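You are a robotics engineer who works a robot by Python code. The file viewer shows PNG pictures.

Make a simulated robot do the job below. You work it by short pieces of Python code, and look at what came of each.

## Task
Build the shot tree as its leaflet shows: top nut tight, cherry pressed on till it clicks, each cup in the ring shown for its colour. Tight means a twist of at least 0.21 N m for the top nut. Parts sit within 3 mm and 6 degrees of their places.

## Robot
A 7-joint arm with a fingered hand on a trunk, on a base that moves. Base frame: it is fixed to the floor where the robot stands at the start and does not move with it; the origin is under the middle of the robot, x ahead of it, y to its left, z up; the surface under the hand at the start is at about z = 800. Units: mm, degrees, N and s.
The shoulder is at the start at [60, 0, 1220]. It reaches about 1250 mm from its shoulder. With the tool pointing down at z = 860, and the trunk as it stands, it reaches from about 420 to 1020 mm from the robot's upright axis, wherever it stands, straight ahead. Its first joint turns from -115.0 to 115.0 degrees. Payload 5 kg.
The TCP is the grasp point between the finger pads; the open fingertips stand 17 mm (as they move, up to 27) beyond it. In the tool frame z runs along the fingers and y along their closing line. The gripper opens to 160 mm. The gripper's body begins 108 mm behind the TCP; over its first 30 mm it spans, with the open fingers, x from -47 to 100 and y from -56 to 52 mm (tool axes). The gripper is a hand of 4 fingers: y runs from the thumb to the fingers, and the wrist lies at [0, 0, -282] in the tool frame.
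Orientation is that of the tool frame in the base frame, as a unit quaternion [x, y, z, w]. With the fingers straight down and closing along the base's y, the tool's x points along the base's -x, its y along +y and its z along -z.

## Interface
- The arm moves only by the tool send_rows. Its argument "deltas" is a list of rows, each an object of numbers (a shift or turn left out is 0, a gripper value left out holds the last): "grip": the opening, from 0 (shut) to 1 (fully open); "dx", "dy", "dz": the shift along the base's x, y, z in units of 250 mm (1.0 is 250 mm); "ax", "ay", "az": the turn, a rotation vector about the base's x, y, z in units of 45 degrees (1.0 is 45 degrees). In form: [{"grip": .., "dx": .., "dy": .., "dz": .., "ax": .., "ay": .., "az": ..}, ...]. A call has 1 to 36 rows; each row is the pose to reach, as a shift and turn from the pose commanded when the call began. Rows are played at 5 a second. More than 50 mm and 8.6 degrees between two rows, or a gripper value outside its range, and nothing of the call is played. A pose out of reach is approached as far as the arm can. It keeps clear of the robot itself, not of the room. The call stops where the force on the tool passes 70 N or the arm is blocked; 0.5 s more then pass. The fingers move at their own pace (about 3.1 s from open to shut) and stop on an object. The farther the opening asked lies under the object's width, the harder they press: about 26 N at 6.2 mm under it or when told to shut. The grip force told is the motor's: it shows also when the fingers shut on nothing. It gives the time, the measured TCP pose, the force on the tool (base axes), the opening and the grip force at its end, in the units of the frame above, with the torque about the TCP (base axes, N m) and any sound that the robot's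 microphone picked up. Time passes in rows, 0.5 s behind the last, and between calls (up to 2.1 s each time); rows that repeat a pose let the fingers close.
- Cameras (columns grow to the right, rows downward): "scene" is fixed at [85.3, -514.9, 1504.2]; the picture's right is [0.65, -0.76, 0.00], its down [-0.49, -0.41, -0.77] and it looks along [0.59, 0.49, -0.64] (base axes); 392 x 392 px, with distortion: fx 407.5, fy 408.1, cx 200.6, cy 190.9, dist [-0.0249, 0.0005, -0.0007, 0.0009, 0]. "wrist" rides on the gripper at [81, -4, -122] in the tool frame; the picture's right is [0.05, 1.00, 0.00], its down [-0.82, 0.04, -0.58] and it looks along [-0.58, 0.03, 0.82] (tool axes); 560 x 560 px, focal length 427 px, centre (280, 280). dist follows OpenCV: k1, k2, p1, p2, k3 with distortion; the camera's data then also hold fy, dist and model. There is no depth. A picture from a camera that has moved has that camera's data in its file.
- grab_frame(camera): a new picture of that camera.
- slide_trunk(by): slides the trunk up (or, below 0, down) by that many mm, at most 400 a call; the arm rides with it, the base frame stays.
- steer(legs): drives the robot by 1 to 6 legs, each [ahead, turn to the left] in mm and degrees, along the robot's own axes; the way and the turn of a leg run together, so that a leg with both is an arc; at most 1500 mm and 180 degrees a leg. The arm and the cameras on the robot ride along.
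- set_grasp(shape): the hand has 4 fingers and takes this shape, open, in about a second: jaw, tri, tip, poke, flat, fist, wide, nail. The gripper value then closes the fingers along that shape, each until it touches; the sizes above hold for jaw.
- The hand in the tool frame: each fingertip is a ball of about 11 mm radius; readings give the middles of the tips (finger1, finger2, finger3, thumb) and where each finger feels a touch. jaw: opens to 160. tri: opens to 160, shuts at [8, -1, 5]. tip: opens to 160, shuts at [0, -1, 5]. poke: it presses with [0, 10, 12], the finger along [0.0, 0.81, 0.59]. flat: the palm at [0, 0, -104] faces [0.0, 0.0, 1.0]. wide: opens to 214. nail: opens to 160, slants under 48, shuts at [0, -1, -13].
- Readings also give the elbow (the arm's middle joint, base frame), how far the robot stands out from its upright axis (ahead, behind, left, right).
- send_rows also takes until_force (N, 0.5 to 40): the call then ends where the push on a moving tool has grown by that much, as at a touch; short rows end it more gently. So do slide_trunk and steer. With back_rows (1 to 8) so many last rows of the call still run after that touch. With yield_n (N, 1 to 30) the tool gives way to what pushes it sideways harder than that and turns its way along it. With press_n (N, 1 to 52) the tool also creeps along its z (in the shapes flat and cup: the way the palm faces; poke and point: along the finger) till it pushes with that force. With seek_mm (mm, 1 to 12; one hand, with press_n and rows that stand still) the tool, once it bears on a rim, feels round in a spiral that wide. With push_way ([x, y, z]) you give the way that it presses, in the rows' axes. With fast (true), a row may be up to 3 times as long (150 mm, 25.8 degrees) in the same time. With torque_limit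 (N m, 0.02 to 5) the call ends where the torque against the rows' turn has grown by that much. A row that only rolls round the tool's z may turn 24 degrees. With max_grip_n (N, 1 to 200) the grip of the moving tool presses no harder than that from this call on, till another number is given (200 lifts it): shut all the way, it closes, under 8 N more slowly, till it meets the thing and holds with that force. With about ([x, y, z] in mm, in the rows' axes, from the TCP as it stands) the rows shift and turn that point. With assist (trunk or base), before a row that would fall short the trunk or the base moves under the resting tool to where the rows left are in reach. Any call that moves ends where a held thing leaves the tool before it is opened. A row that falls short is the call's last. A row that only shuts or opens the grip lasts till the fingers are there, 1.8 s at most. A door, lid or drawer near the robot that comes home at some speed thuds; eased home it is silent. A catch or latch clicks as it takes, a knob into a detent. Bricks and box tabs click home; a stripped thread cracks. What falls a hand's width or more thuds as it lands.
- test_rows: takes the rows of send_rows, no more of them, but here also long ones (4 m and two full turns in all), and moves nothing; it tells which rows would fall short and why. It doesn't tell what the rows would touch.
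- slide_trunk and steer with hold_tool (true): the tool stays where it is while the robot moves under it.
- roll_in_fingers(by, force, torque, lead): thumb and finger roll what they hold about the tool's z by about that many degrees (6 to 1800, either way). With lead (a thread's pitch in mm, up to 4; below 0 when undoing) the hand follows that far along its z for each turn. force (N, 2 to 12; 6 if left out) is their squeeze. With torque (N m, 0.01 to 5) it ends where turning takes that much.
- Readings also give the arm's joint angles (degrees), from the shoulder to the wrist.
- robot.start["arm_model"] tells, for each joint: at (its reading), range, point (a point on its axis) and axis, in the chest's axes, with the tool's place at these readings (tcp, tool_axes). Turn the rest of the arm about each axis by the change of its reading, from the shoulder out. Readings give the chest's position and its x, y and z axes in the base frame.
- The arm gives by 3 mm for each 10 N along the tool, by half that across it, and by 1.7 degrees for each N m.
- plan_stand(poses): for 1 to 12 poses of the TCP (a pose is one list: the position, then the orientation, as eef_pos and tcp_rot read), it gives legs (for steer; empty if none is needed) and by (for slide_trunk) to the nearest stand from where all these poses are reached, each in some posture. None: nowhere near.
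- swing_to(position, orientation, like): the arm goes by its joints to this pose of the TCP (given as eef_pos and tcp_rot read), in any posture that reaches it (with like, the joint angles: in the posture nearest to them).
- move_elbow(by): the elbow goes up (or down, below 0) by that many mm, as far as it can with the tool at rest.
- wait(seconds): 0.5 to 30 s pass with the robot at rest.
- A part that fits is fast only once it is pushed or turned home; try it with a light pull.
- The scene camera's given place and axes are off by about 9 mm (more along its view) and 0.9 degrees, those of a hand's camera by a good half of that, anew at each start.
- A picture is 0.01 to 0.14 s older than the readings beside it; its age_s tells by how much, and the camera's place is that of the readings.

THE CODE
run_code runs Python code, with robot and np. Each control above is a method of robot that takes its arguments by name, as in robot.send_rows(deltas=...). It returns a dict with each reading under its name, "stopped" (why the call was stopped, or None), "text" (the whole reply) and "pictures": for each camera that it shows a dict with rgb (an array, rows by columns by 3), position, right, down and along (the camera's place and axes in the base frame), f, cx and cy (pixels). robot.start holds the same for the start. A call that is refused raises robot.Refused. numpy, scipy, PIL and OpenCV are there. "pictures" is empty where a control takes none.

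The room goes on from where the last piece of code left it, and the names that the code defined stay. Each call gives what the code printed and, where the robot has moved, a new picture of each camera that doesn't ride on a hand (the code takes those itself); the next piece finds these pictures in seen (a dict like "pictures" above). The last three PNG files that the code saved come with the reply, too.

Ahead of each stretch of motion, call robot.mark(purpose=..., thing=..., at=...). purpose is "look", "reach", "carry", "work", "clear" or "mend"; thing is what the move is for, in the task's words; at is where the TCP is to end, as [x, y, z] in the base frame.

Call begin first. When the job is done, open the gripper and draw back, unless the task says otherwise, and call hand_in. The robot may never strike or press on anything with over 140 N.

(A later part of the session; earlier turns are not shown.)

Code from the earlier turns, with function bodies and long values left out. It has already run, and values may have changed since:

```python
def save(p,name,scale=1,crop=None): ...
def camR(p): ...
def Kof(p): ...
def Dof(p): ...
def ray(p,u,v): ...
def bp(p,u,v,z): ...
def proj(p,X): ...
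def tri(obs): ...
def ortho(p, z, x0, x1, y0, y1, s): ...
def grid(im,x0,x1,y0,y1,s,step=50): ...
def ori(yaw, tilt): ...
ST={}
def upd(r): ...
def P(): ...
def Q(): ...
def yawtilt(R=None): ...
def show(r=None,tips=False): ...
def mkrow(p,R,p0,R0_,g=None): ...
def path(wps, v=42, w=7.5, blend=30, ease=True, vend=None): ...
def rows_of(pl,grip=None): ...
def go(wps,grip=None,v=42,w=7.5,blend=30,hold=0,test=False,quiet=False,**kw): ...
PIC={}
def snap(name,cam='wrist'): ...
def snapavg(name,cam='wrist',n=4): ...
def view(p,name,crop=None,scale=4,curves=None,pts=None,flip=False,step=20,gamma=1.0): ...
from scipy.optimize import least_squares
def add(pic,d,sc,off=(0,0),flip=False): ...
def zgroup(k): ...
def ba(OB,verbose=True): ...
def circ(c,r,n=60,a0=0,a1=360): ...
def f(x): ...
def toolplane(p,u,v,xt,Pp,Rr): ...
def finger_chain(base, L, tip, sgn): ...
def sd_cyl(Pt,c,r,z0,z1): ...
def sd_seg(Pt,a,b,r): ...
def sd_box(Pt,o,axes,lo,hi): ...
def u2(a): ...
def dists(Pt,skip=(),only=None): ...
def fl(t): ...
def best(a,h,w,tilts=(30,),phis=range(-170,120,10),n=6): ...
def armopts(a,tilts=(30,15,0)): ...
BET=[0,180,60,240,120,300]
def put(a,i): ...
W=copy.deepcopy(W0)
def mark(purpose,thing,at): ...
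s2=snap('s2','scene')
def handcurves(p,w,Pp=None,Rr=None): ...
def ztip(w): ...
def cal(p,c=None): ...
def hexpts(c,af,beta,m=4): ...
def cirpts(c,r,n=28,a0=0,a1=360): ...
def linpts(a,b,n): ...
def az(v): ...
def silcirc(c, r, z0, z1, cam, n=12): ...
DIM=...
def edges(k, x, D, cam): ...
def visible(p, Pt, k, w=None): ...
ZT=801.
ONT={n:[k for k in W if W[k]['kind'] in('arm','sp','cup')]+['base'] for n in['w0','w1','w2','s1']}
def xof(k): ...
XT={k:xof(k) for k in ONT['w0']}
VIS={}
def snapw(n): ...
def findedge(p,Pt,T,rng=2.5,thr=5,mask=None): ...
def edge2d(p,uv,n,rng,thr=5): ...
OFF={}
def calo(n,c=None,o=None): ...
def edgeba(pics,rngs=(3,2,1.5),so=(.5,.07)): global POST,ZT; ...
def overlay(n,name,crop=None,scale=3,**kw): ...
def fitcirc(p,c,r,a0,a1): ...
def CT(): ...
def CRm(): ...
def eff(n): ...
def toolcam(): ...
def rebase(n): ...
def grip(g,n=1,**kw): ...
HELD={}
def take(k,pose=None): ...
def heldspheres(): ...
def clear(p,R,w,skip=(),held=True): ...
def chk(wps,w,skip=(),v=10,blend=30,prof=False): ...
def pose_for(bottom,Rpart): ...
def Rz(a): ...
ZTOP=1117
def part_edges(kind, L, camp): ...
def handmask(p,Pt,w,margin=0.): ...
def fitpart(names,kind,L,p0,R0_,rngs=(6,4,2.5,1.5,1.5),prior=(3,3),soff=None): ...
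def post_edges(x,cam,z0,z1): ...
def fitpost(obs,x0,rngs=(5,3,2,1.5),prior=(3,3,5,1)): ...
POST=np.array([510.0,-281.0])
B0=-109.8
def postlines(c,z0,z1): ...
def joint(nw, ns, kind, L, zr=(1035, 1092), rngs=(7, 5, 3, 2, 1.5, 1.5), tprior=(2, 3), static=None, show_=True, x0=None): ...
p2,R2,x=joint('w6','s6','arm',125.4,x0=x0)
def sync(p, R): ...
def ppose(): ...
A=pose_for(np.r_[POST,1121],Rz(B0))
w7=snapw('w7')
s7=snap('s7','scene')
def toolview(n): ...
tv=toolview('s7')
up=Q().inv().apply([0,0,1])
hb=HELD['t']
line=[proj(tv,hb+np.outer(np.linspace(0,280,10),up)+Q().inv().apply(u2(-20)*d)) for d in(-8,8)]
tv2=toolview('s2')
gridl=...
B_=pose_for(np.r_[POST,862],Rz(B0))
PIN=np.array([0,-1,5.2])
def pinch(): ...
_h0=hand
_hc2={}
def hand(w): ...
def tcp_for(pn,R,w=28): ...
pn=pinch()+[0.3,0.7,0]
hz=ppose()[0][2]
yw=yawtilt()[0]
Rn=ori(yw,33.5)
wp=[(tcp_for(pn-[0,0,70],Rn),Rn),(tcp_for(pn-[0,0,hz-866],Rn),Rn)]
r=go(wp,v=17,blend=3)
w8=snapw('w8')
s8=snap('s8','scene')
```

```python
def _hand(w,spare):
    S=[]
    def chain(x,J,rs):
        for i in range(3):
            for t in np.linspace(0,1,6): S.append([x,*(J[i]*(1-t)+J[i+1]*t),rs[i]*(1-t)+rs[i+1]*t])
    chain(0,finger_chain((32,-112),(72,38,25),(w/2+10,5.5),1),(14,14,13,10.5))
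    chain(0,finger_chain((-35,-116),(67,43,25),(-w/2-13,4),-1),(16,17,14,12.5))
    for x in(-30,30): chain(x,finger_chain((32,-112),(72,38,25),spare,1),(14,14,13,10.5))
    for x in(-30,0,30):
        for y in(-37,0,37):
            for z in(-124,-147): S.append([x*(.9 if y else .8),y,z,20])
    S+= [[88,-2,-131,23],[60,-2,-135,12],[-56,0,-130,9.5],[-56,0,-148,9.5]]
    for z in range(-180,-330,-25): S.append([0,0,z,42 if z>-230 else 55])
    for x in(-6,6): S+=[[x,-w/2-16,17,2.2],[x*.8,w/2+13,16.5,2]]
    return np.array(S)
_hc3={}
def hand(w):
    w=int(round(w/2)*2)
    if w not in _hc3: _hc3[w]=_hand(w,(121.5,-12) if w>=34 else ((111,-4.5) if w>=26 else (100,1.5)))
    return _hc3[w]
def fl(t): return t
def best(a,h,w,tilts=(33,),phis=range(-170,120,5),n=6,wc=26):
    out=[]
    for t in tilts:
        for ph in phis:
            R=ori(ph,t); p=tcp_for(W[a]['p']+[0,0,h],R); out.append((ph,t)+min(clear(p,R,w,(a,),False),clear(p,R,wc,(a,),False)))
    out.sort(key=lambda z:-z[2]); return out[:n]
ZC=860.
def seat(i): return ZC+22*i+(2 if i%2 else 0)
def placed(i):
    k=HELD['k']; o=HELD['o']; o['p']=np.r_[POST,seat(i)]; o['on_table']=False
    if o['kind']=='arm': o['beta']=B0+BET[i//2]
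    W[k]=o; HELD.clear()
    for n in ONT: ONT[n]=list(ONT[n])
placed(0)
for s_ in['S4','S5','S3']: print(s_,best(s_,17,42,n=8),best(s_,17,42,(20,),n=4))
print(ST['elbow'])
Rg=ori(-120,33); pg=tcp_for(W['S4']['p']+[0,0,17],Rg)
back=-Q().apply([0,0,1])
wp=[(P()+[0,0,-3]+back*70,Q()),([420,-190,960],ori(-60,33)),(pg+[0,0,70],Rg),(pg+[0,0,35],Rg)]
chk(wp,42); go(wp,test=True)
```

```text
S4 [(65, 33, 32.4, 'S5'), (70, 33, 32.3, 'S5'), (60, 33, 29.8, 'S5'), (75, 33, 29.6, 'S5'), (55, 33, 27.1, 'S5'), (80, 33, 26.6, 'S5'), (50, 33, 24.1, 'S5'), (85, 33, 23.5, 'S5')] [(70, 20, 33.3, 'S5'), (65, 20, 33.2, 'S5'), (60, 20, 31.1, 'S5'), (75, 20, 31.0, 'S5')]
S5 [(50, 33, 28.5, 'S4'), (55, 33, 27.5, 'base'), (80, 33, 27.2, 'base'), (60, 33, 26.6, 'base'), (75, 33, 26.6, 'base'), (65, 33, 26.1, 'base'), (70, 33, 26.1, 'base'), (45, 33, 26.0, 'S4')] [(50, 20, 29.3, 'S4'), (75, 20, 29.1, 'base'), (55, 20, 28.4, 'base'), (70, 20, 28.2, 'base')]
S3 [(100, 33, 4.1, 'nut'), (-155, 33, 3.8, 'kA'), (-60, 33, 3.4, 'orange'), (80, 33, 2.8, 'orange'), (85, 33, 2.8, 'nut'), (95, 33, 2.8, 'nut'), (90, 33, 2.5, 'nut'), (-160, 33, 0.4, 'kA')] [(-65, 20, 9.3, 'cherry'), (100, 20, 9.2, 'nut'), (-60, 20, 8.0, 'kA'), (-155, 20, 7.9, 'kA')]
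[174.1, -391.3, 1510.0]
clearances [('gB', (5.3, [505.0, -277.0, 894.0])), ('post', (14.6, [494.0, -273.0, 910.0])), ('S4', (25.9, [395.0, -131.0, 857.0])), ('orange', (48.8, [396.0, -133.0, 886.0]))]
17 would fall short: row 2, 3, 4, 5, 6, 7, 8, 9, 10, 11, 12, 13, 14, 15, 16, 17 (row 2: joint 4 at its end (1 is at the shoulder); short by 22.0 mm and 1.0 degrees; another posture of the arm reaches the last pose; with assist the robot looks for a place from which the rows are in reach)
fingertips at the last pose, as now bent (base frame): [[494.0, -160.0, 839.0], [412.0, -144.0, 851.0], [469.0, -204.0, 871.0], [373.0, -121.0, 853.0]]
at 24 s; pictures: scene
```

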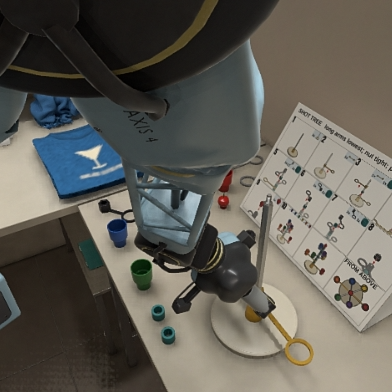

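```python
def release(dz,w,**kw):
    rows=[dict(dz=-dz/250),dict(dz=-dz/250,grip=w/160)]
    r=upd(robot.send_rows(deltas=rows,**kw)); show(r,True); return r
r=release(3.5,44)
mark('clear','first long (gold) arm',P())
r=upd(robot.slide_trunk(by=150,hold_tool=True)); show(r,True); print(ST['elbow'],ST['chest position'])
for ph in(-125,-120,-115,-110): R=ori(ph,33); p=tcp_for(W['S4']['p']+[0,0,17],R); print(ph,clear(p,R,42,('S4',)),clear(p,R,26,('S4',)))
Rg=ori(-120,33); pg=tcp_for(W['S4']['p']+[0,0,17],Rg)
back=-Q().apply([0,0,1])
wp=[(P()+back*55,ori(-25,33)),([430,-195,945],ori(-65,33)),(pg+[0,0,75],Rg),(pg+[0,0,35],Rg)]
chk(wp,44); go(wp,test=True)
w9=snapw('w9'); view(w9,'a.png',(130,40,450,400),3,flip=True)
```

```text
t 25.6 stop None p [507.8, -276.4, 886.0] yt [-19.36  33.67  -0.4 ] F [0.5, 0.0, 0.0] T [-0.03, -0.01, 0.02] w 44.1 gf 0.1
   tips [[30.2, 121.3, -13.7], [0.7, 32.5, 6.1], [-29.6, 123.9, -13.8], [0.3, -34.4, 4.2]] J [78.1, 51.1, 44.4, 143.1, 23.5, -37.8, -148.9]
t 28.4 stop None p [507.4, -278.1, 885.2] yt [-19.36  33.67  -0.4 ] F [0.1, -0.6, 0.9] T [0.04, -0.02, 0.01] w 44.1 gf 0.0
   tips [[30.2, 121.3, -13.7], [0.7, 32.5, 6.1], [-29.6, 123.9, -13.8], [0.3, -34.4, 4.2]] J [75.3, 72.6, 35.7, 134.8, 11.4, -48.3, -150.5]
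[207.5, -464.4, 1484.1] [-1.3, -0.2, 1368.9]
-125 (9.4, 'base') (12.2, 'base')
-120 (20.1, 'base') (18.1, 'base')
-115 (19.0, 'orange') (18.1, 'base')
-110 (16.0, 'orange') (18.9, 'base')
clearances [('gB', (5.1, [505.0, -277.0, 889.0])), ('post', (19.0, [489.0, -271.0, 914.0])), ('S4', (26.4, [395.0, -131.0, 857.0])), ('orange', (49.6, [396.0, -133.0, 886.0]))]
16 every row is in reach
fingertips at the last pose, as now bent (base frame): [[517.0, -164.0, 852.0], [422.0, -149.0, 852.0], [494.0, -208.0, 886.0], [364.0, -115.0, 854.0]]
at 28 s; pictures: scene, a.png
```

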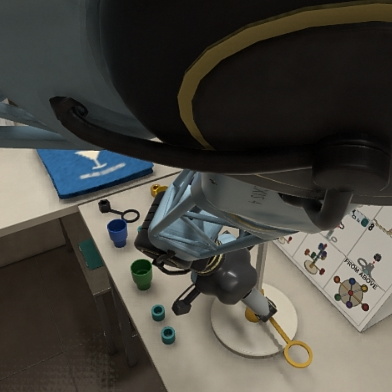

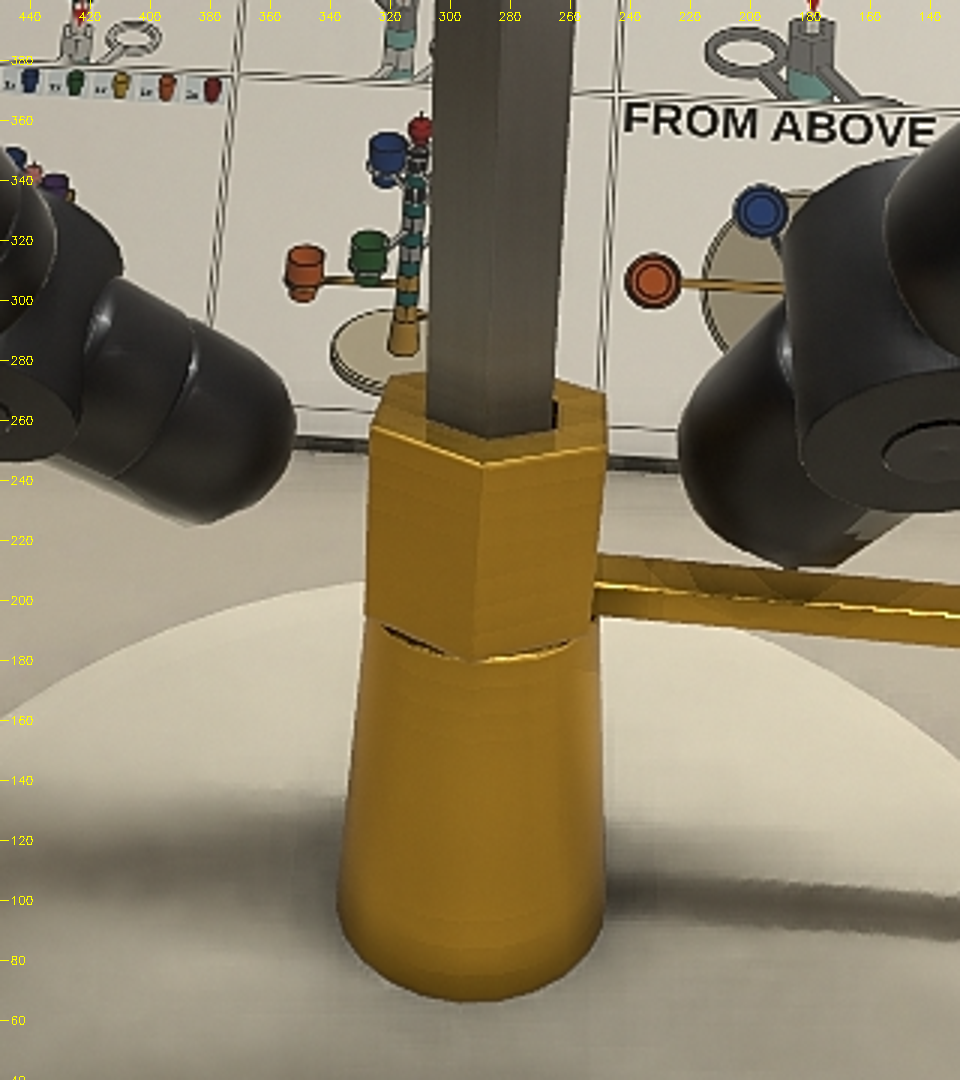

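```python
mark('reach','first spacer',pg)
r=go(wp,grip=44/160); show(r,True); print(ST['elbow'])
def locate(n,keys,target=None,rngs=(8,5,3,2,1.5),sp=(1.3,1.3,.7),tp=1.0,show_=True):
    # fit the hand camera's place against things on the table; the target may shift too
    x=np.zeros(9); x[:6]=OFF.get(n,np.zeros(6))
    def xo(k,x): return XT[k]+(x[6:9] if k==target else 0)
    for rng in rngs:
        c=calo(n,o=x[:6]); M=[]
        for k in keys:
            Pt,T=edges2(k,xo(k,x),c['position']); uv=proj(c,Pt)
            if not((uv.min(1)>0)&(uv.max(1)<560)).any(): continue
            if (n,k,2) not in VIS or len(VIS[n,k,2])!=len(Pt): VIS[n,k,2]=visible(c,Pt,k)
            d=np.linalg.norm(Pt.mean(0)-c['position'])
            q,nn,ok=findedge(c,Pt,T,max(1.5,rng*min(1.3,160/d)),3); ok&=VIS[n,k,2]
            if ok.sum()>5: M.append((k,c['position'],q[ok],nn[ok],ok))
        def f(x):
            c=calo(n,o=x[:6]); return np.r_[np.concatenate([((proj(c,edges2(k,xo(k,x),cam)[0][ok])-q)*nn).sum(1)/(.7 if k==target else 1.4) for k,cam,q,nn,ok in M]),x[:3]/sp,x[3:6]/.12,x[6:8]/tp,x[8]/1.]
        s=least_squares(f,x,loss='cauchy',f_scale=max(1,rng*.5)); x=s.x
    OFF[n]=x[:6]; i=0; st={}
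    for k,cam,q,nn,ok in M: st[k]=(len(q),round(float(np.median(np.abs(s.fun[i:i+len(q)])))*(.7 if k==target else 1.4),2)); i+=len(q)
    print('cam',np.round(x[:6],2),'target',np.round(x[6:],2),st)
    if target:
        XT[target]=XT[target]+x[6:9]; W[target]['p']=np.r_[XT[target][:2],ZT]
        if W[target]['kind']=='arm': W[target]['beta']=XT[target][2]
    c=calo(n)
    if show_: view(PIC[n],'a.png',None,2,pts=np.vstack([proj(c,edges2(k,XT[k],cam)[0][ok]) for k,cam,q,nn,ok in M]),flip=True)
def edges2(k,x,cam):
    if k=='base': return edges(k,x,DIM,cam)
    kind=W[k]['kind']; p=np.r_[x[:2],ZT]; R=Rz(x[2])
    if kind=='cup': return edges(k,x,DIM,cam)
    E,T=part_edges(kind,DIM.get('L'+k[0]),R.inv().apply(cam-p)); return p+R.apply(E),R.apply(T)
def ontable(): return [k for k in W if W[k].get('on_table',True) and W[k]['kind'] in('arm','sp','cup')]
snapw('w10'); locate('w10',ontable()+['base'],'S4'); print(eff('w10')[0]-P())
```

```text
t 32.1 stop None p [394.9, -130.5, 857.2] yt [-1.1999e+02  3.3070e+01  1.0000e-01] F [-0.1, -0.3, 1.0] T [0.0, -0.01, 0.0] w 44.1 gf 0.2
t 32.1 stop None p [394.9, -130.5, 857.2] yt [-1.1999e+02  3.3070e+01  1.0000e-01] F [-0.1, -0.3, 1.0] T [0.0, -0.01, 0.0] w 44.1 gf 0.2
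   tips [[30.0, 121.5, -11.9], [0.7, 32.5, 6.1], [-30.3, 123.9, -15.1], [0.3, -34.4, 4.2]] J [55.2, 92.7, 52.1, 128.6, 73.2, -94.5, -71.1]
[370.7, -389.4, 1317.8]
cam [-2.2  -1.04 -1.21 -0.32  0.02  0.17] target [-0.17  0.19 -0.  ] {'green': (23, 0.21), 'S4': (61, 0.26), 'S5': (92, 0.13)}
[-1.59169898 -0.82892009 -0.74831873]
at 32 s; pictures: scene, a.png
```

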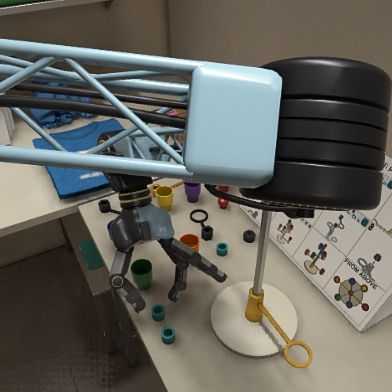

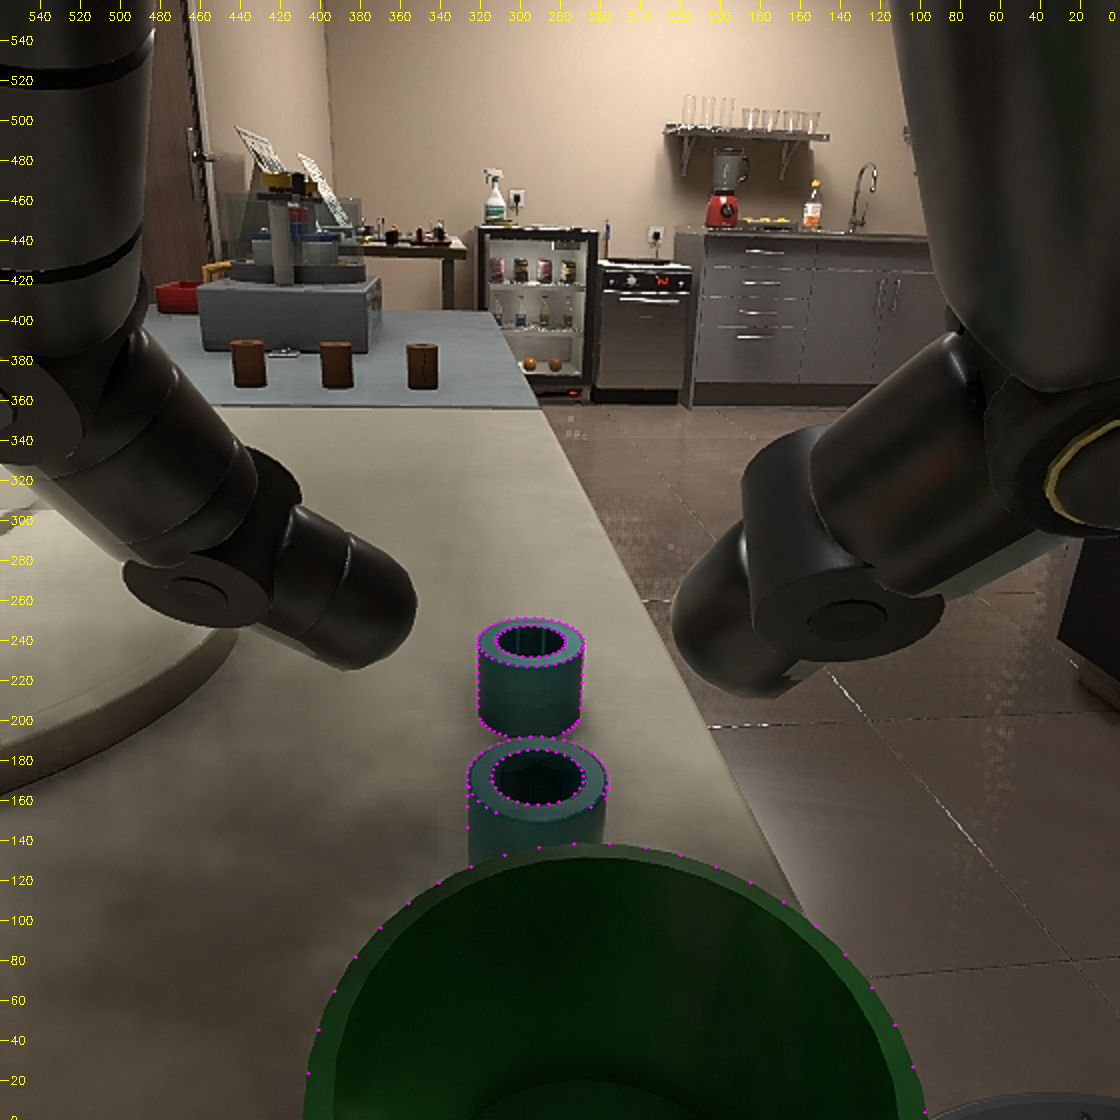

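```python
mark('reach','first spacer',pg)
r=upd(robot.move_elbow(by=350)); show(r,True); print(ST['elbow'])
snapw('w11'); OFF['w11']=OFF['w10']*.5; locate('w11',ontable()+['base'],'S4',rngs=(10,7,5,3,2,1.5)); print(eff('w11')[0]-P())
```

```text
t 35.5 stop None p [395.3, -128.9, 857.8] yt [-119.87   33.11    0.16] F [-0.1, 0.1, 1.1] T [-0.01, -0.03, 0.0] w 44.1 gf 0.0
    out of reach, approached as far as the arm can: row 1
   tips [[30.0, 121.5, -11.9], [0.7, 32.5, 6.1], [-30.3, 123.9, -15.1], [0.3, -34.4, 4.2]] J [4.4, 63.8, 4.6, 128.6, 97.5, -33.2, -65.7]
[525.0, -31.2, 1552.7]
cam [-1.82 -0.89  0.37  0.33 -0.01  0.61] target [-0.58 -0.23 -0.  ] {'green': (21, 0.79), 'S4': (63, 0.11), 'S5': (92, 0.17)}
[-2.15115105 -1.15131504 -0.20479754]
at 35 s; pictures: scene, a.png
```

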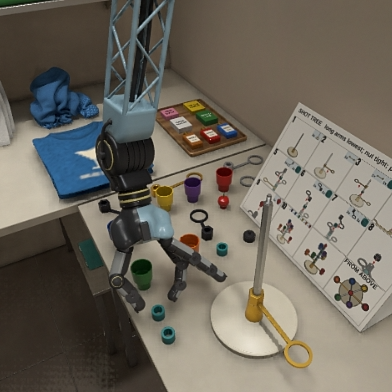

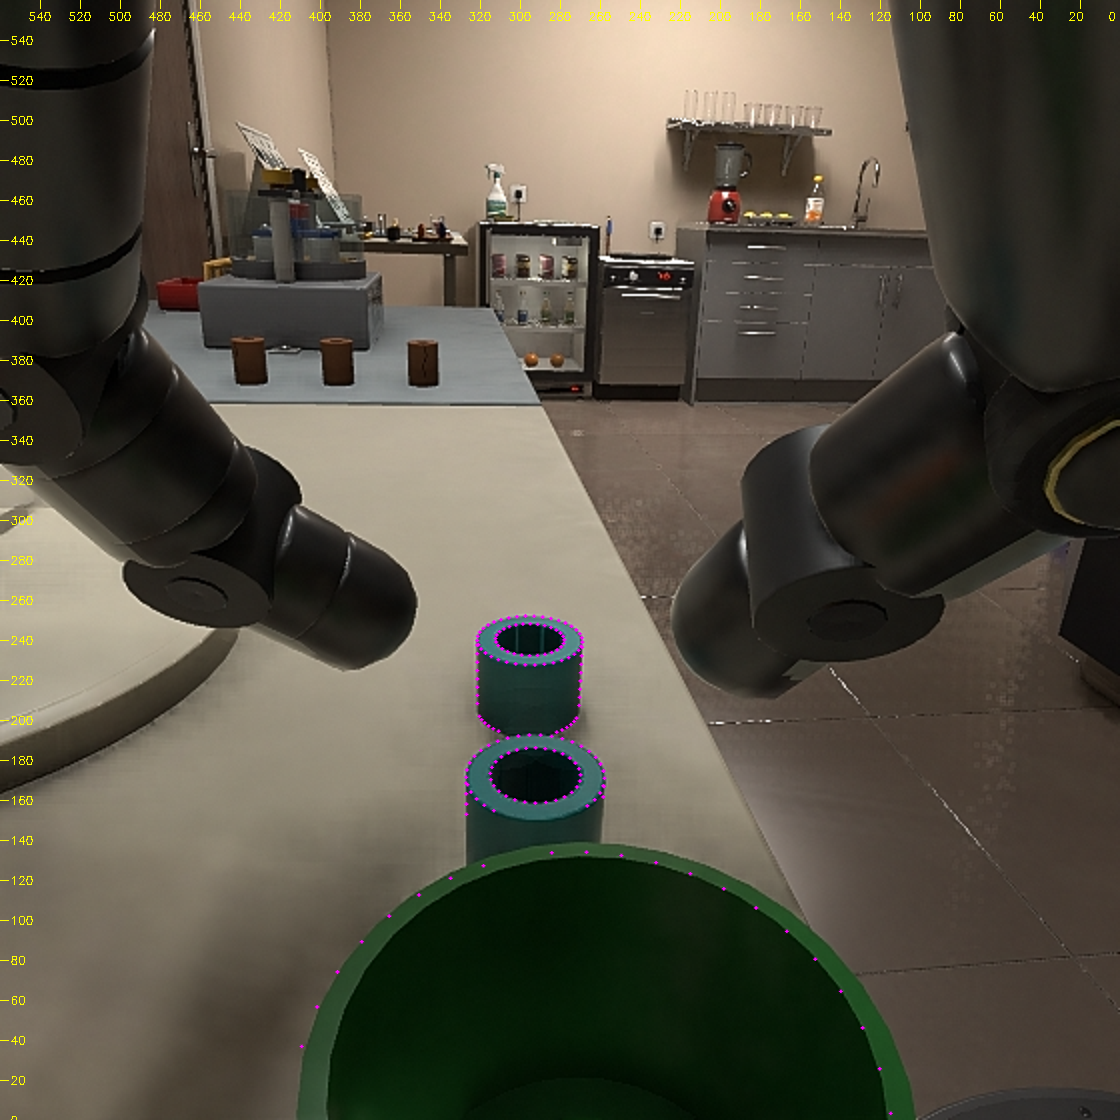

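```python
OFF['w11']=np.zeros(6); XT['S4'][:2]+=[.58,.23]; locate('w11',['S4','S5'],'S4',rngs=(10,7,5,3,2,1.5),show_=False,tp=.7)
def pick(a,n,R,h,w0,w1,v=22,**kw):
    rebase(n); pg=tcp_for(W[a]['p']+[0,0,h],R); print('step',np.round(pg-P(),1),clear(pg,R,w0,(a,)),clear(pg,R,26,(a,)))
    pl=path([(pg,R)],v=v); rows=rows_of(pl,w0/160); rows.append(dict(rows[-1],grip=w1/160))
    r=upd(robot.send_rows(deltas=rows,**kw)); show(r,True); return pg
pg=pick('S4','w11',ori(-120,33),17,44,19,max_grip_n=10)
snapw('w12'); view(PIC['w12'],'a.png',(130,120,450,340),3,flip=True)
```

```text
cam [-0.08 -1.22 -0.6   0.01 -0.01  0.01] target [ 0.1  -0.11  0.  ] {'S4': (63, 0.11), 'S5': (92, 0.13)}
rebase by [-1.62 -1.2  -0.53]
step [  1.4  -1.3 -35.8] (20.2, 'base') (18.1, 'base')
t 38.1 stop None p [396.8, -131.5, 821.3] yt [-120.08   33.17    0.33] F [1.6, -1.5, 2.0] T [-0.05, -0.28, -0.01] w 24.3 gf 10.0
    touch: [[34.8, 111.7, 4.4], [-0.4, 11.5, 5.1], -, [0.4, -11.8, 3.3]]
   tips [[29.6, 110.9, -4.2], [-0.3, 19.0, 4.9], [-30.4, 108.9, -2.3], [0.2, -22.8, 3.1]] J [4.0, 68.3, 3.9, 125.4, 95.4, -32.7, -63.3]
at 38 s; pictures: scene, a.png
```

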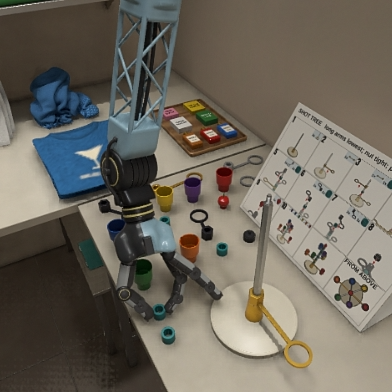

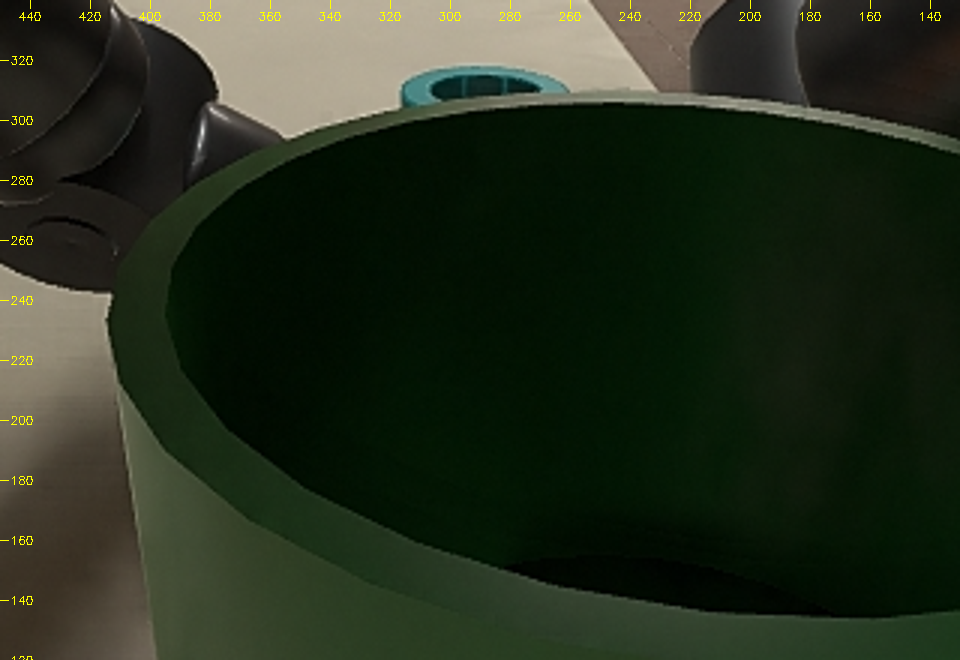

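```python
def carry_to_post(R,vias,dz=11,purpose='carry',thing='',i=0,tilt=None,go_=True):
    pt,Rt=pose_for(np.r_[POST,ZTOP+dz],R); print('to',np.round(pt,1),yawtilt(Rt))
    last=vias[-1][0]; d=np.r_[(np.array(last)-pt)[:2],0]; d/=np.linalg.norm(d)
    wp=list(vias)+[(pt+d*40+[0,0,14],Rt),(pt,Rt)]
    chk(wp,26); go(wp,test=True)
    if not go_: return
    mark(purpose,thing,pt-[0,0,ZTOP+dz-seat(i)])
    r=go(wp); print(ST['joint angles'],ST['elbow'])
def pair(n):
    a=snapw('w'+n); b=snap('s'+n,'scene'); a['w']=b['w']=max(25,ST['gripper_width']); return 'w'+n,'s'+n
take('S4',(pg,ori(-120,33)))
carry_to_post(Rz(-80),[(P()+[0,0,100],Q()),([420,-165,1090],ori(-95,33))],thing='first spacer',i=1)
nw,ns=pair('13'); p2,R2,x=joint(nw,ns,'sp',0)
```

```text
to [ 510.5 -278.  1149.4] [-80.  33.   0.]
clearances [('post', (7.0, [510.0, -278.0, 1149.0])), ('base', (21.4, [397.0, -132.0, 826.0])), ('orange', (39.0, [397.0, -132.0, 865.0])), ('green', (46.8, [397.0, -132.0, 885.0]))]
12 every row is in reach
fingertips at the last pose, as now bent (base frame): [[615.0, -232.0, 1136.0], [531.0, -278.0, 1145.0], [622.0, -283.0, 1168.0], [488.0, -284.0, 1147.0]]
t 41.2 stop None p [510.9, -277.9, 1150.3] yt [-80.15  33.2   -0.48] F [-1.2, -0.1, 0.3] T [-0.01, -0.02, 0.0] w 22.9 gf 9.9
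    touch: [-, [-0.1, 11.9, 4.6], -, [-0.4, -11.9, 2.9]]
[20.1, 24.6, 3.9, 135.6, 96.2, -31.2, -128.5] [293.8, -80.3, 1804.9]
in hand [ 0.57  1.46 -2.22  0.52  0.18 -0.68] cam [ 0.35 -1.47  0.5  -0.03  0.05  0.01] [(86, 0.19), (45, 0.1)] 40
part [ 508.82 -281.66 1129.62] off post [-1.18 -0.66] ypr [-79.74   0.1   -1.28] tcp-reading [-2.57 -2.65 -0.87]
at 41 s; pictures: scene, a.png, b.png
```

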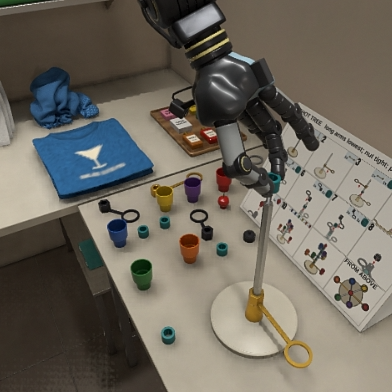

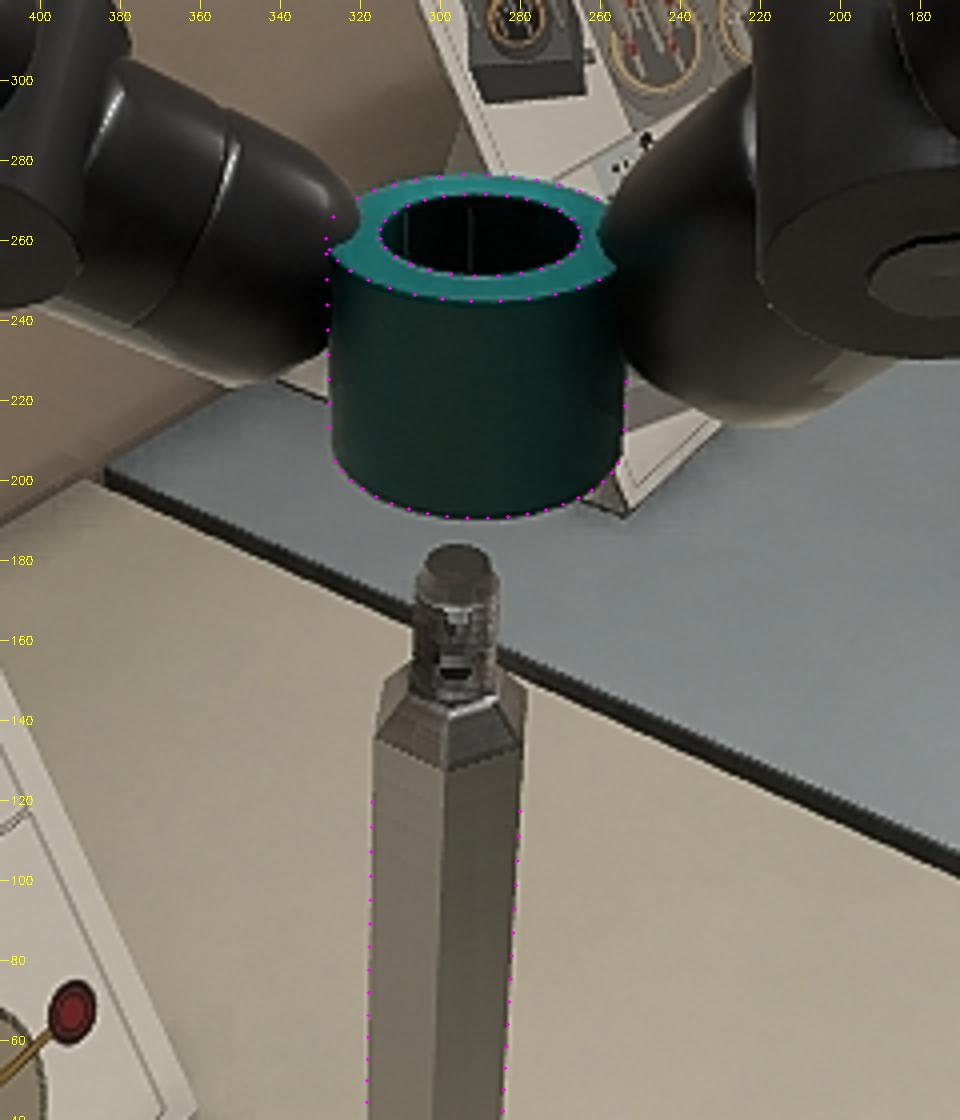

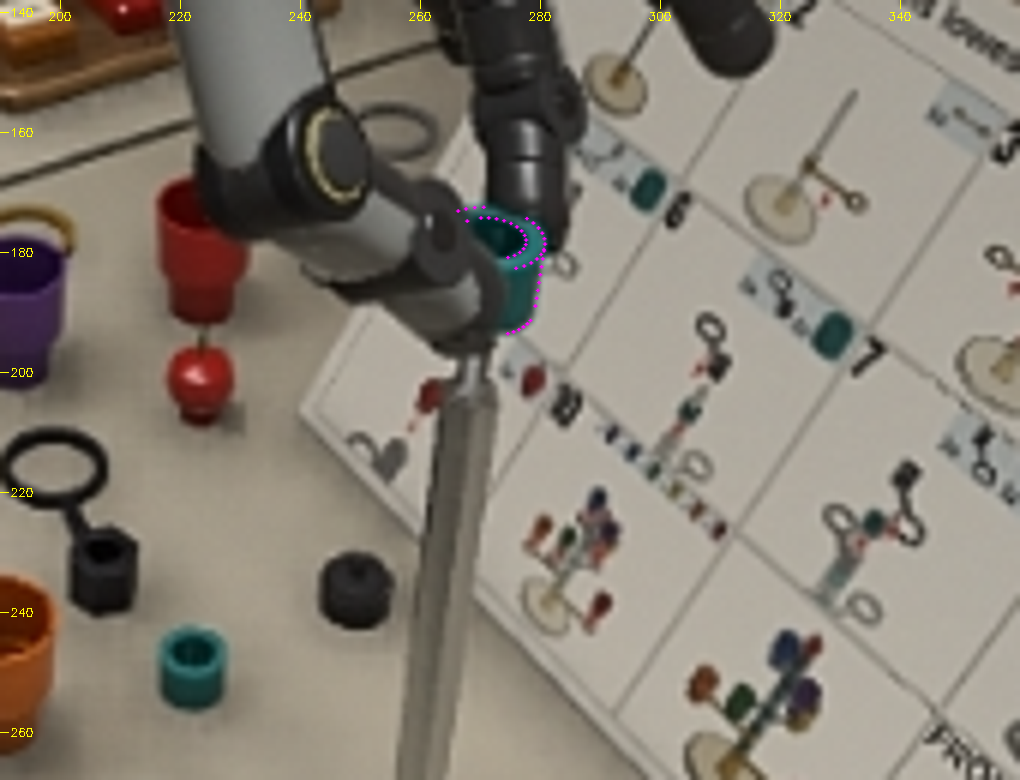

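```python
PIN=np.array([0,0,5.2])
def thread(p,R,Rt,z1=1080,uf=4):
    sync(p,R)
    A=pose_for(np.r_[POST,min(1121,p[2]-3)],Rt); B_=pose_for(np.r_[POST,z1],Rt)
    r=go([A,B_],v=11,blend=3,until_force=uf); print('part',np.round(ppose()[0],1)); THR['goal']=B_
    return r['stopped'] is None and abs(r['wrist_force'][2])<2.5
THR={}
def slide(i,gap=1.5,w=44,v=20,tilt=None,shift=(0,0),rel=True):
    # down the post along the commanded line, then open
    hz=ppose()[0][2]; dz=hz-seat(i)-gap; Rn=Q() if tilt is None else ori(yawtilt()[0],tilt); pn=pinch()+np.r_[shift,0]
    wp=[(tcp_for(pn-[0,0,dz],Rn),Rn)]
    if tilt is not None: wp=[(tcp_for(pn-[0,0,min(70,dz*.7)],Rn),Rn)]+wp
    pl=path(wp,v=v,w=4,blend=3); rows=rows_of(pl)
    if rel: rows.append(dict(rows[-1],grip=w/160))
    r=upd(robot.send_rows(deltas=rows)); show(r); print(ST['joint angles'],ST['elbow'])
    if rel: placed(i)
    return r
ok=thread(p2,R2,Rz(-80))
if ok:
    F=np.array(ST['wrist_force'][:2]); slide(1,shift=np.clip((F-[-.5,0])*.2,-.8,.8))
nw,ns=pair('14'); view(PIC[nw],'a.png',(130,40,450,400),3,flip=True)
```

```text
t 43.6 stop None p [511.4, -277.7, 1100.8] yt [-80.09  33.04   0.62] F [-0.3, -0.1, -1.1] T [0.0, 0.03, 0.0] w 22.9 gf 9.9
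    touch: [-, [0.1, 11.9, 5.0], -, [-0.1, -11.6, 3.4]]
part [ 509.7 -281.3 1080.1]
t 47.7 stop None p [510.1, -277.2, 906.0] yt [-80.15  32.92   0.98] F [-0.2, -0.8, -1.0] T [0.0, -0.02, 0.01] w 44.3 gf 0.0
[22.5, 57.1, 5.8, 128.6, 56.8, -39.9, -84.6] [469.1, -164.5, 1604.5]
at 48 s; pictures: scene, a.png
```

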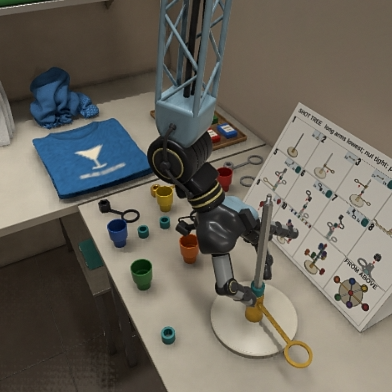

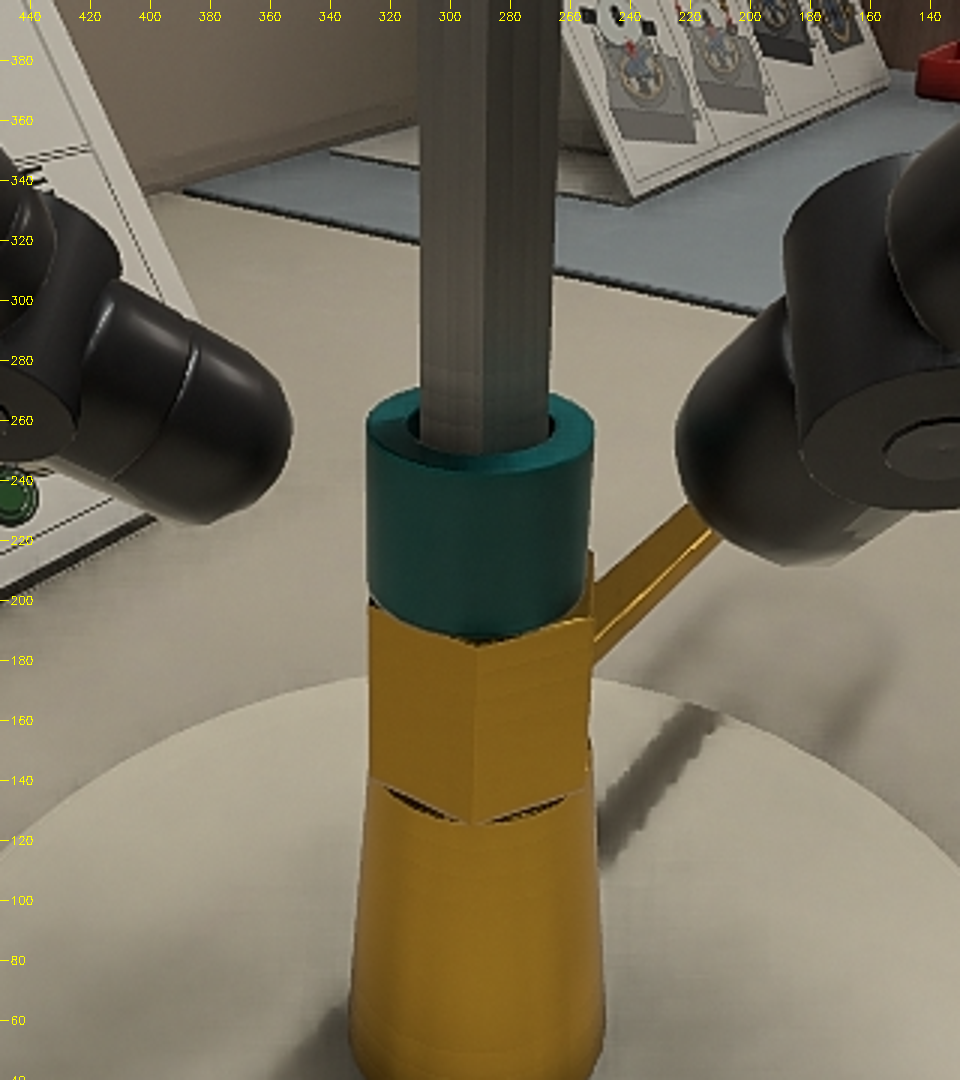

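```python
def approach(a,R,h,vias,w=44,up=35,thing='',go_=True,back=55,show_=True,keys=None):
    pg=tcp_for(W[a]['p']+[0,0,h],R); print('grasp',np.round(pg,1),clear(pg,R,w,(a,)),clear(pg,R,26,(a,)))
    wp=([(P()-Q().apply([0,0,back]),Q())] if back else [])+list(vias)+[(pg+[0,0,up+40],R),(pg+[0,0,up],R)]
    chk(wp,w); go(wp,test=True)
    if not go_: return
    mark('reach',thing,pg); go(wp,grip=w/160); print(ST['joint angles'],ST['elbow'])
    n='wa'+a; snapw(n)
    locate(n,keys or [k for k in ontable() if W[k]['kind']!='cup'],a,rngs=(10,7,5,3,2,1.5),tp=.7,show_=show_); return n
Rg=ori(W['gA']['beta']-90,33)
n=approach('gA',Rg,19.8,[([540,-120,975],ori(-90,33))],thing='second long (gold) arm')
```

```text
grasp [661.7 147.5 824.3] (32.3, 'yellow') (29.5, 'yellow')
clearances [('S4', (8.2, [510.0, -275.0, 910.0])), ('post', (16.5, [507.0, -264.0, 927.0])), ('gA', (24.1, [662.0, 148.0, 859.0])), ('yellow', (32.6, [662.0, 148.0, 870.0]))]
14 every row is in reach
fingertips at the last pose, as now bent (base frame): [[790.0, 148.0, 853.0], [694.0, 135.0, 853.0], [779.0, 99.0, 887.0], [628.0, 153.0, 856.0]]
t 51.1 stop None p [663.6, 147.0, 859.4] yt [-1.0452e+02  3.3140e+01 -9.0000e-02] F [0.3, -0.5, -0.3] T [0.01, -0.03, -0.01] w 42.3 gf 0.0
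[-7.4, 73.6, 24.9, 86.7, 120.6, -64.2, -98.5] [542.4, 82.7, 1473.7]
cam [ 0.37  0.05 -0.76 -0.08 -0.06  0.11] target [ 0.13  0.6  -0.21] {'S3': (70, 0.22), 'gA': (102, 0.18), 'kA': (63, 0.54), 'kB': (48, 0.31)}
at 51 s; pictures: scene, a.png
```

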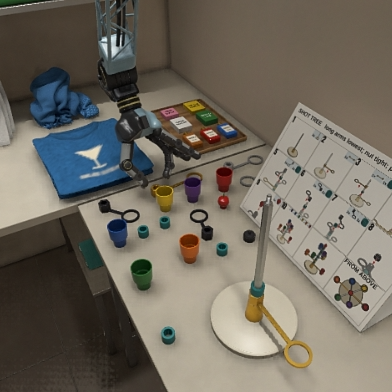

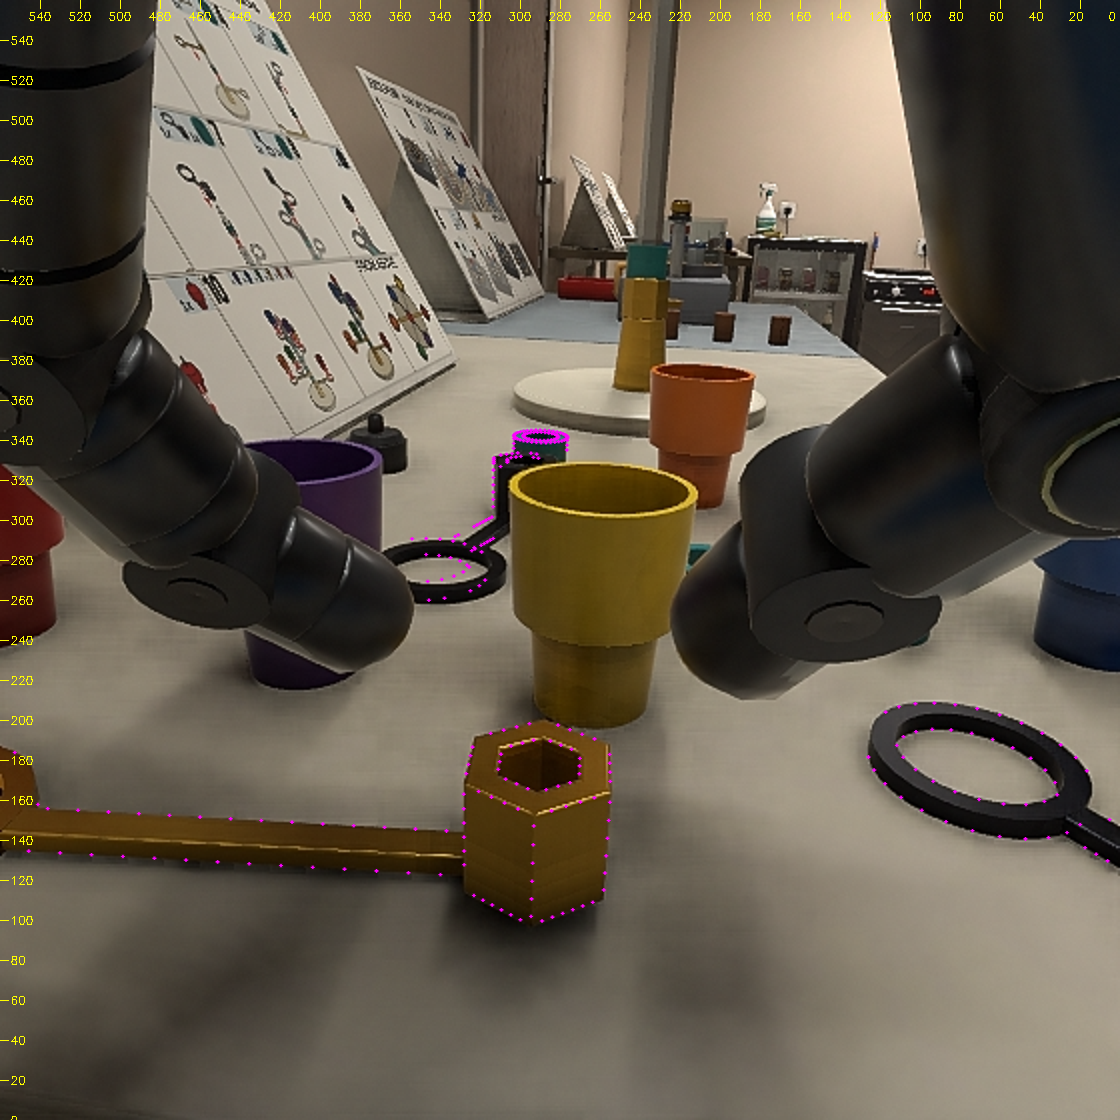

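```python
Rg=ori(W['gA']['beta']-90,33)
pg=pick('gA',n,Rg,19.5,44,19.5,max_grip_n=10)
good=abs(ST['gripper_width']-24)<3 and ST['finger_force']>3
if good:
    take('gA',(pg,Rg)); HELD['t']=HELD['t']+[0,0,-1.3]
    carry_to_post(Rz(B0+180),[(P()+[0,0,100],Q()),([570,-80,1110],ori(-55,33))],thing='second long (gold) arm',i=2)
    nw,ns=pair('15'); p2,R2,x=joint(nw,ns,'arm',125.4)
```

```text
rebase by [-2.04  0.06 -1.74]
step [  0.2   1.1 -33.6] (33.0, 'yellow') (30.2, 'yellow')
t 53.6 stop None p [662.7, 147.8, 825.1] yt [-1.0432e+02  3.3120e+01  2.0000e-02] F [-0.1, -0.6, 1.1] T [0.03, -0.01, 0.04] w 22.4 gf 9.8
    touch: [-, [-0.2, 13.1, 6.6], -, [-0.1, -13.3, 4.2]]
   tips [[30.0, 112.8, -4.5], [-0.1, 20.9, 6.8], [-30.3, 111.6, -3.8], [0.0, -23.9, 4.8]] J [-8.3, 76.7, 23.8, 84.2, 120.1, -63.0, -98.3]
to [ 508.  -280.3 1150.8] [-19.8  33.   -0. ]
clearances [('post', (7.0, [508.0, -280.0, 1151.0])), ('yellow', (26.5, [663.0, 148.0, 840.0])), ('purple', (122.9, [621.0, 46.0, 1008.0])), ('leaf', (170.1, [597.0, -13.0, 1056.0]))]
17 every row is in reach
fingertips at the last pose, as now bent (base frame): [[520.0, -164.0, 1138.0], [518.0, -262.0, 1146.0], [568.0, -183.0, 1170.0], [502.0, -303.0, 1148.0]]
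t 57.7 stop None p [507.9, -281.5, 1150.2] yt [-19.9   33.08  -0.22] F [-0.4, 1.0, -0.1] T [-0.05, -0.04, -0.03] w 22.1 gf 9.4
    touch: [-, [0.0, 12.4, 6.1], -, [0.0, -13.4, 4.6]]
[54.3, 22.1, 19.2, 144.1, -8.6, -16.8, -99.4] [201.7, -175.0, 1818.9]
in hand [ 1.08  0.01  0.03  1.78 -0.15  0.1 ] cam [ 1.12 -1.71 -0.21  0.04 -0.01  0.01] [(94, 0.25), (29, 0.11)] 40
part [ 509.67 -283.55 1127.23] off post [-0.33 -2.55] ypr [68.77  1.55 -0.11] tcp-reading [ 0.65 -1.6   0.41]
at 58 s; pictures: scene, a.png, b.png
```

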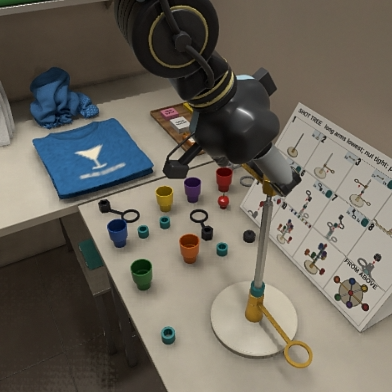

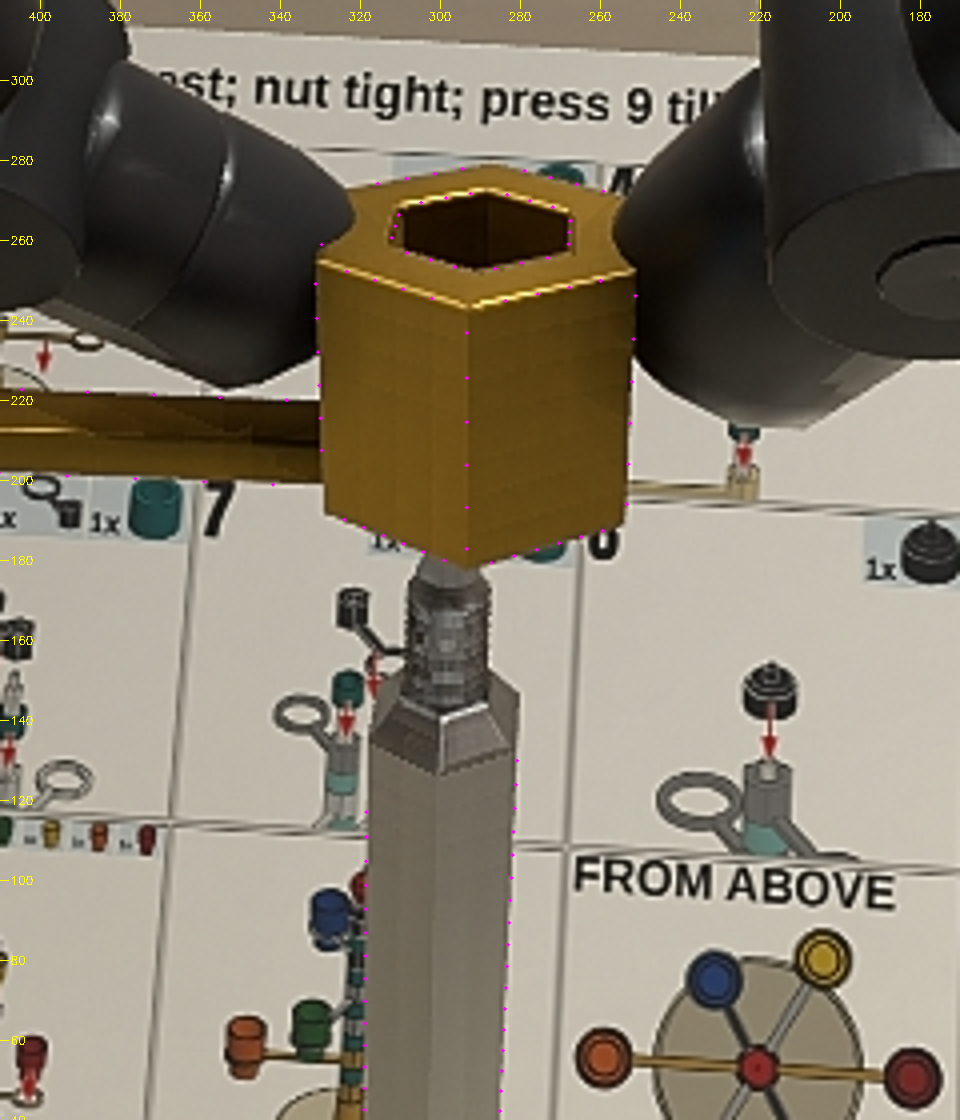

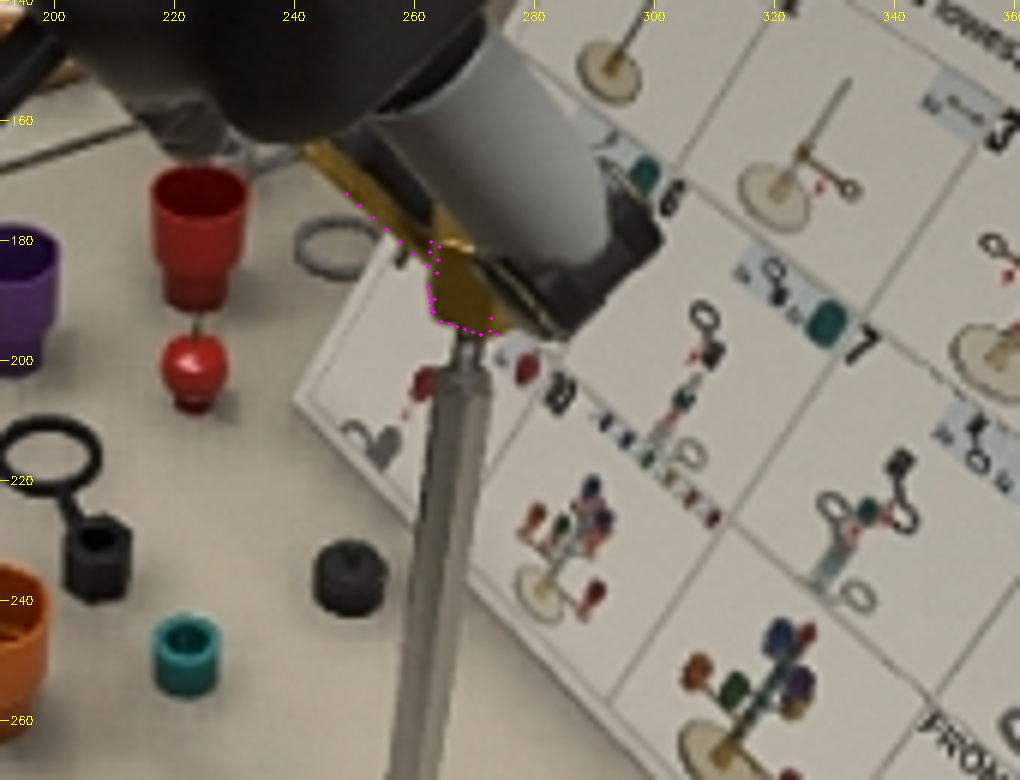

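```python
ok=thread(p2,R2,Rz(B0+180))
if ok:
    F=np.array(ST['wrist_force'][:2]); slide(2,shift=np.clip(F*.2,-.8,.8))
nw,ns=pair('16'); view(PIC[nw],'a.png',(130,40,450,400),3,flip=True)
```

```text
t 60.1 stop None p [509.5, -279.3, 1103.1] yt [-18.59  32.77   1.28] F [1.6, -1.3, 0.5] T [-0.03, 0.01, -0.03] w 22.1 gf 10.3
    touch: [-, [1.0, 12.6, 5.5], -, [0.0, -12.4, 3.9]]
part [ 511.4 -280.7 1080.1]
t 64.0 stop None p [509.7, -277.8, 930.3] yt [-18.59  32.77   1.28] F [0.6, 0.3, -0.8] T [-0.02, 0.01, -0.02] w 42.9 gf 0.1
[49.0, 55.2, 11.0, 136.8, -9.2, -41.1, -107.6] [349.7, -323.0, 1622.5]
at 64 s; pictures: scene, a.png
```

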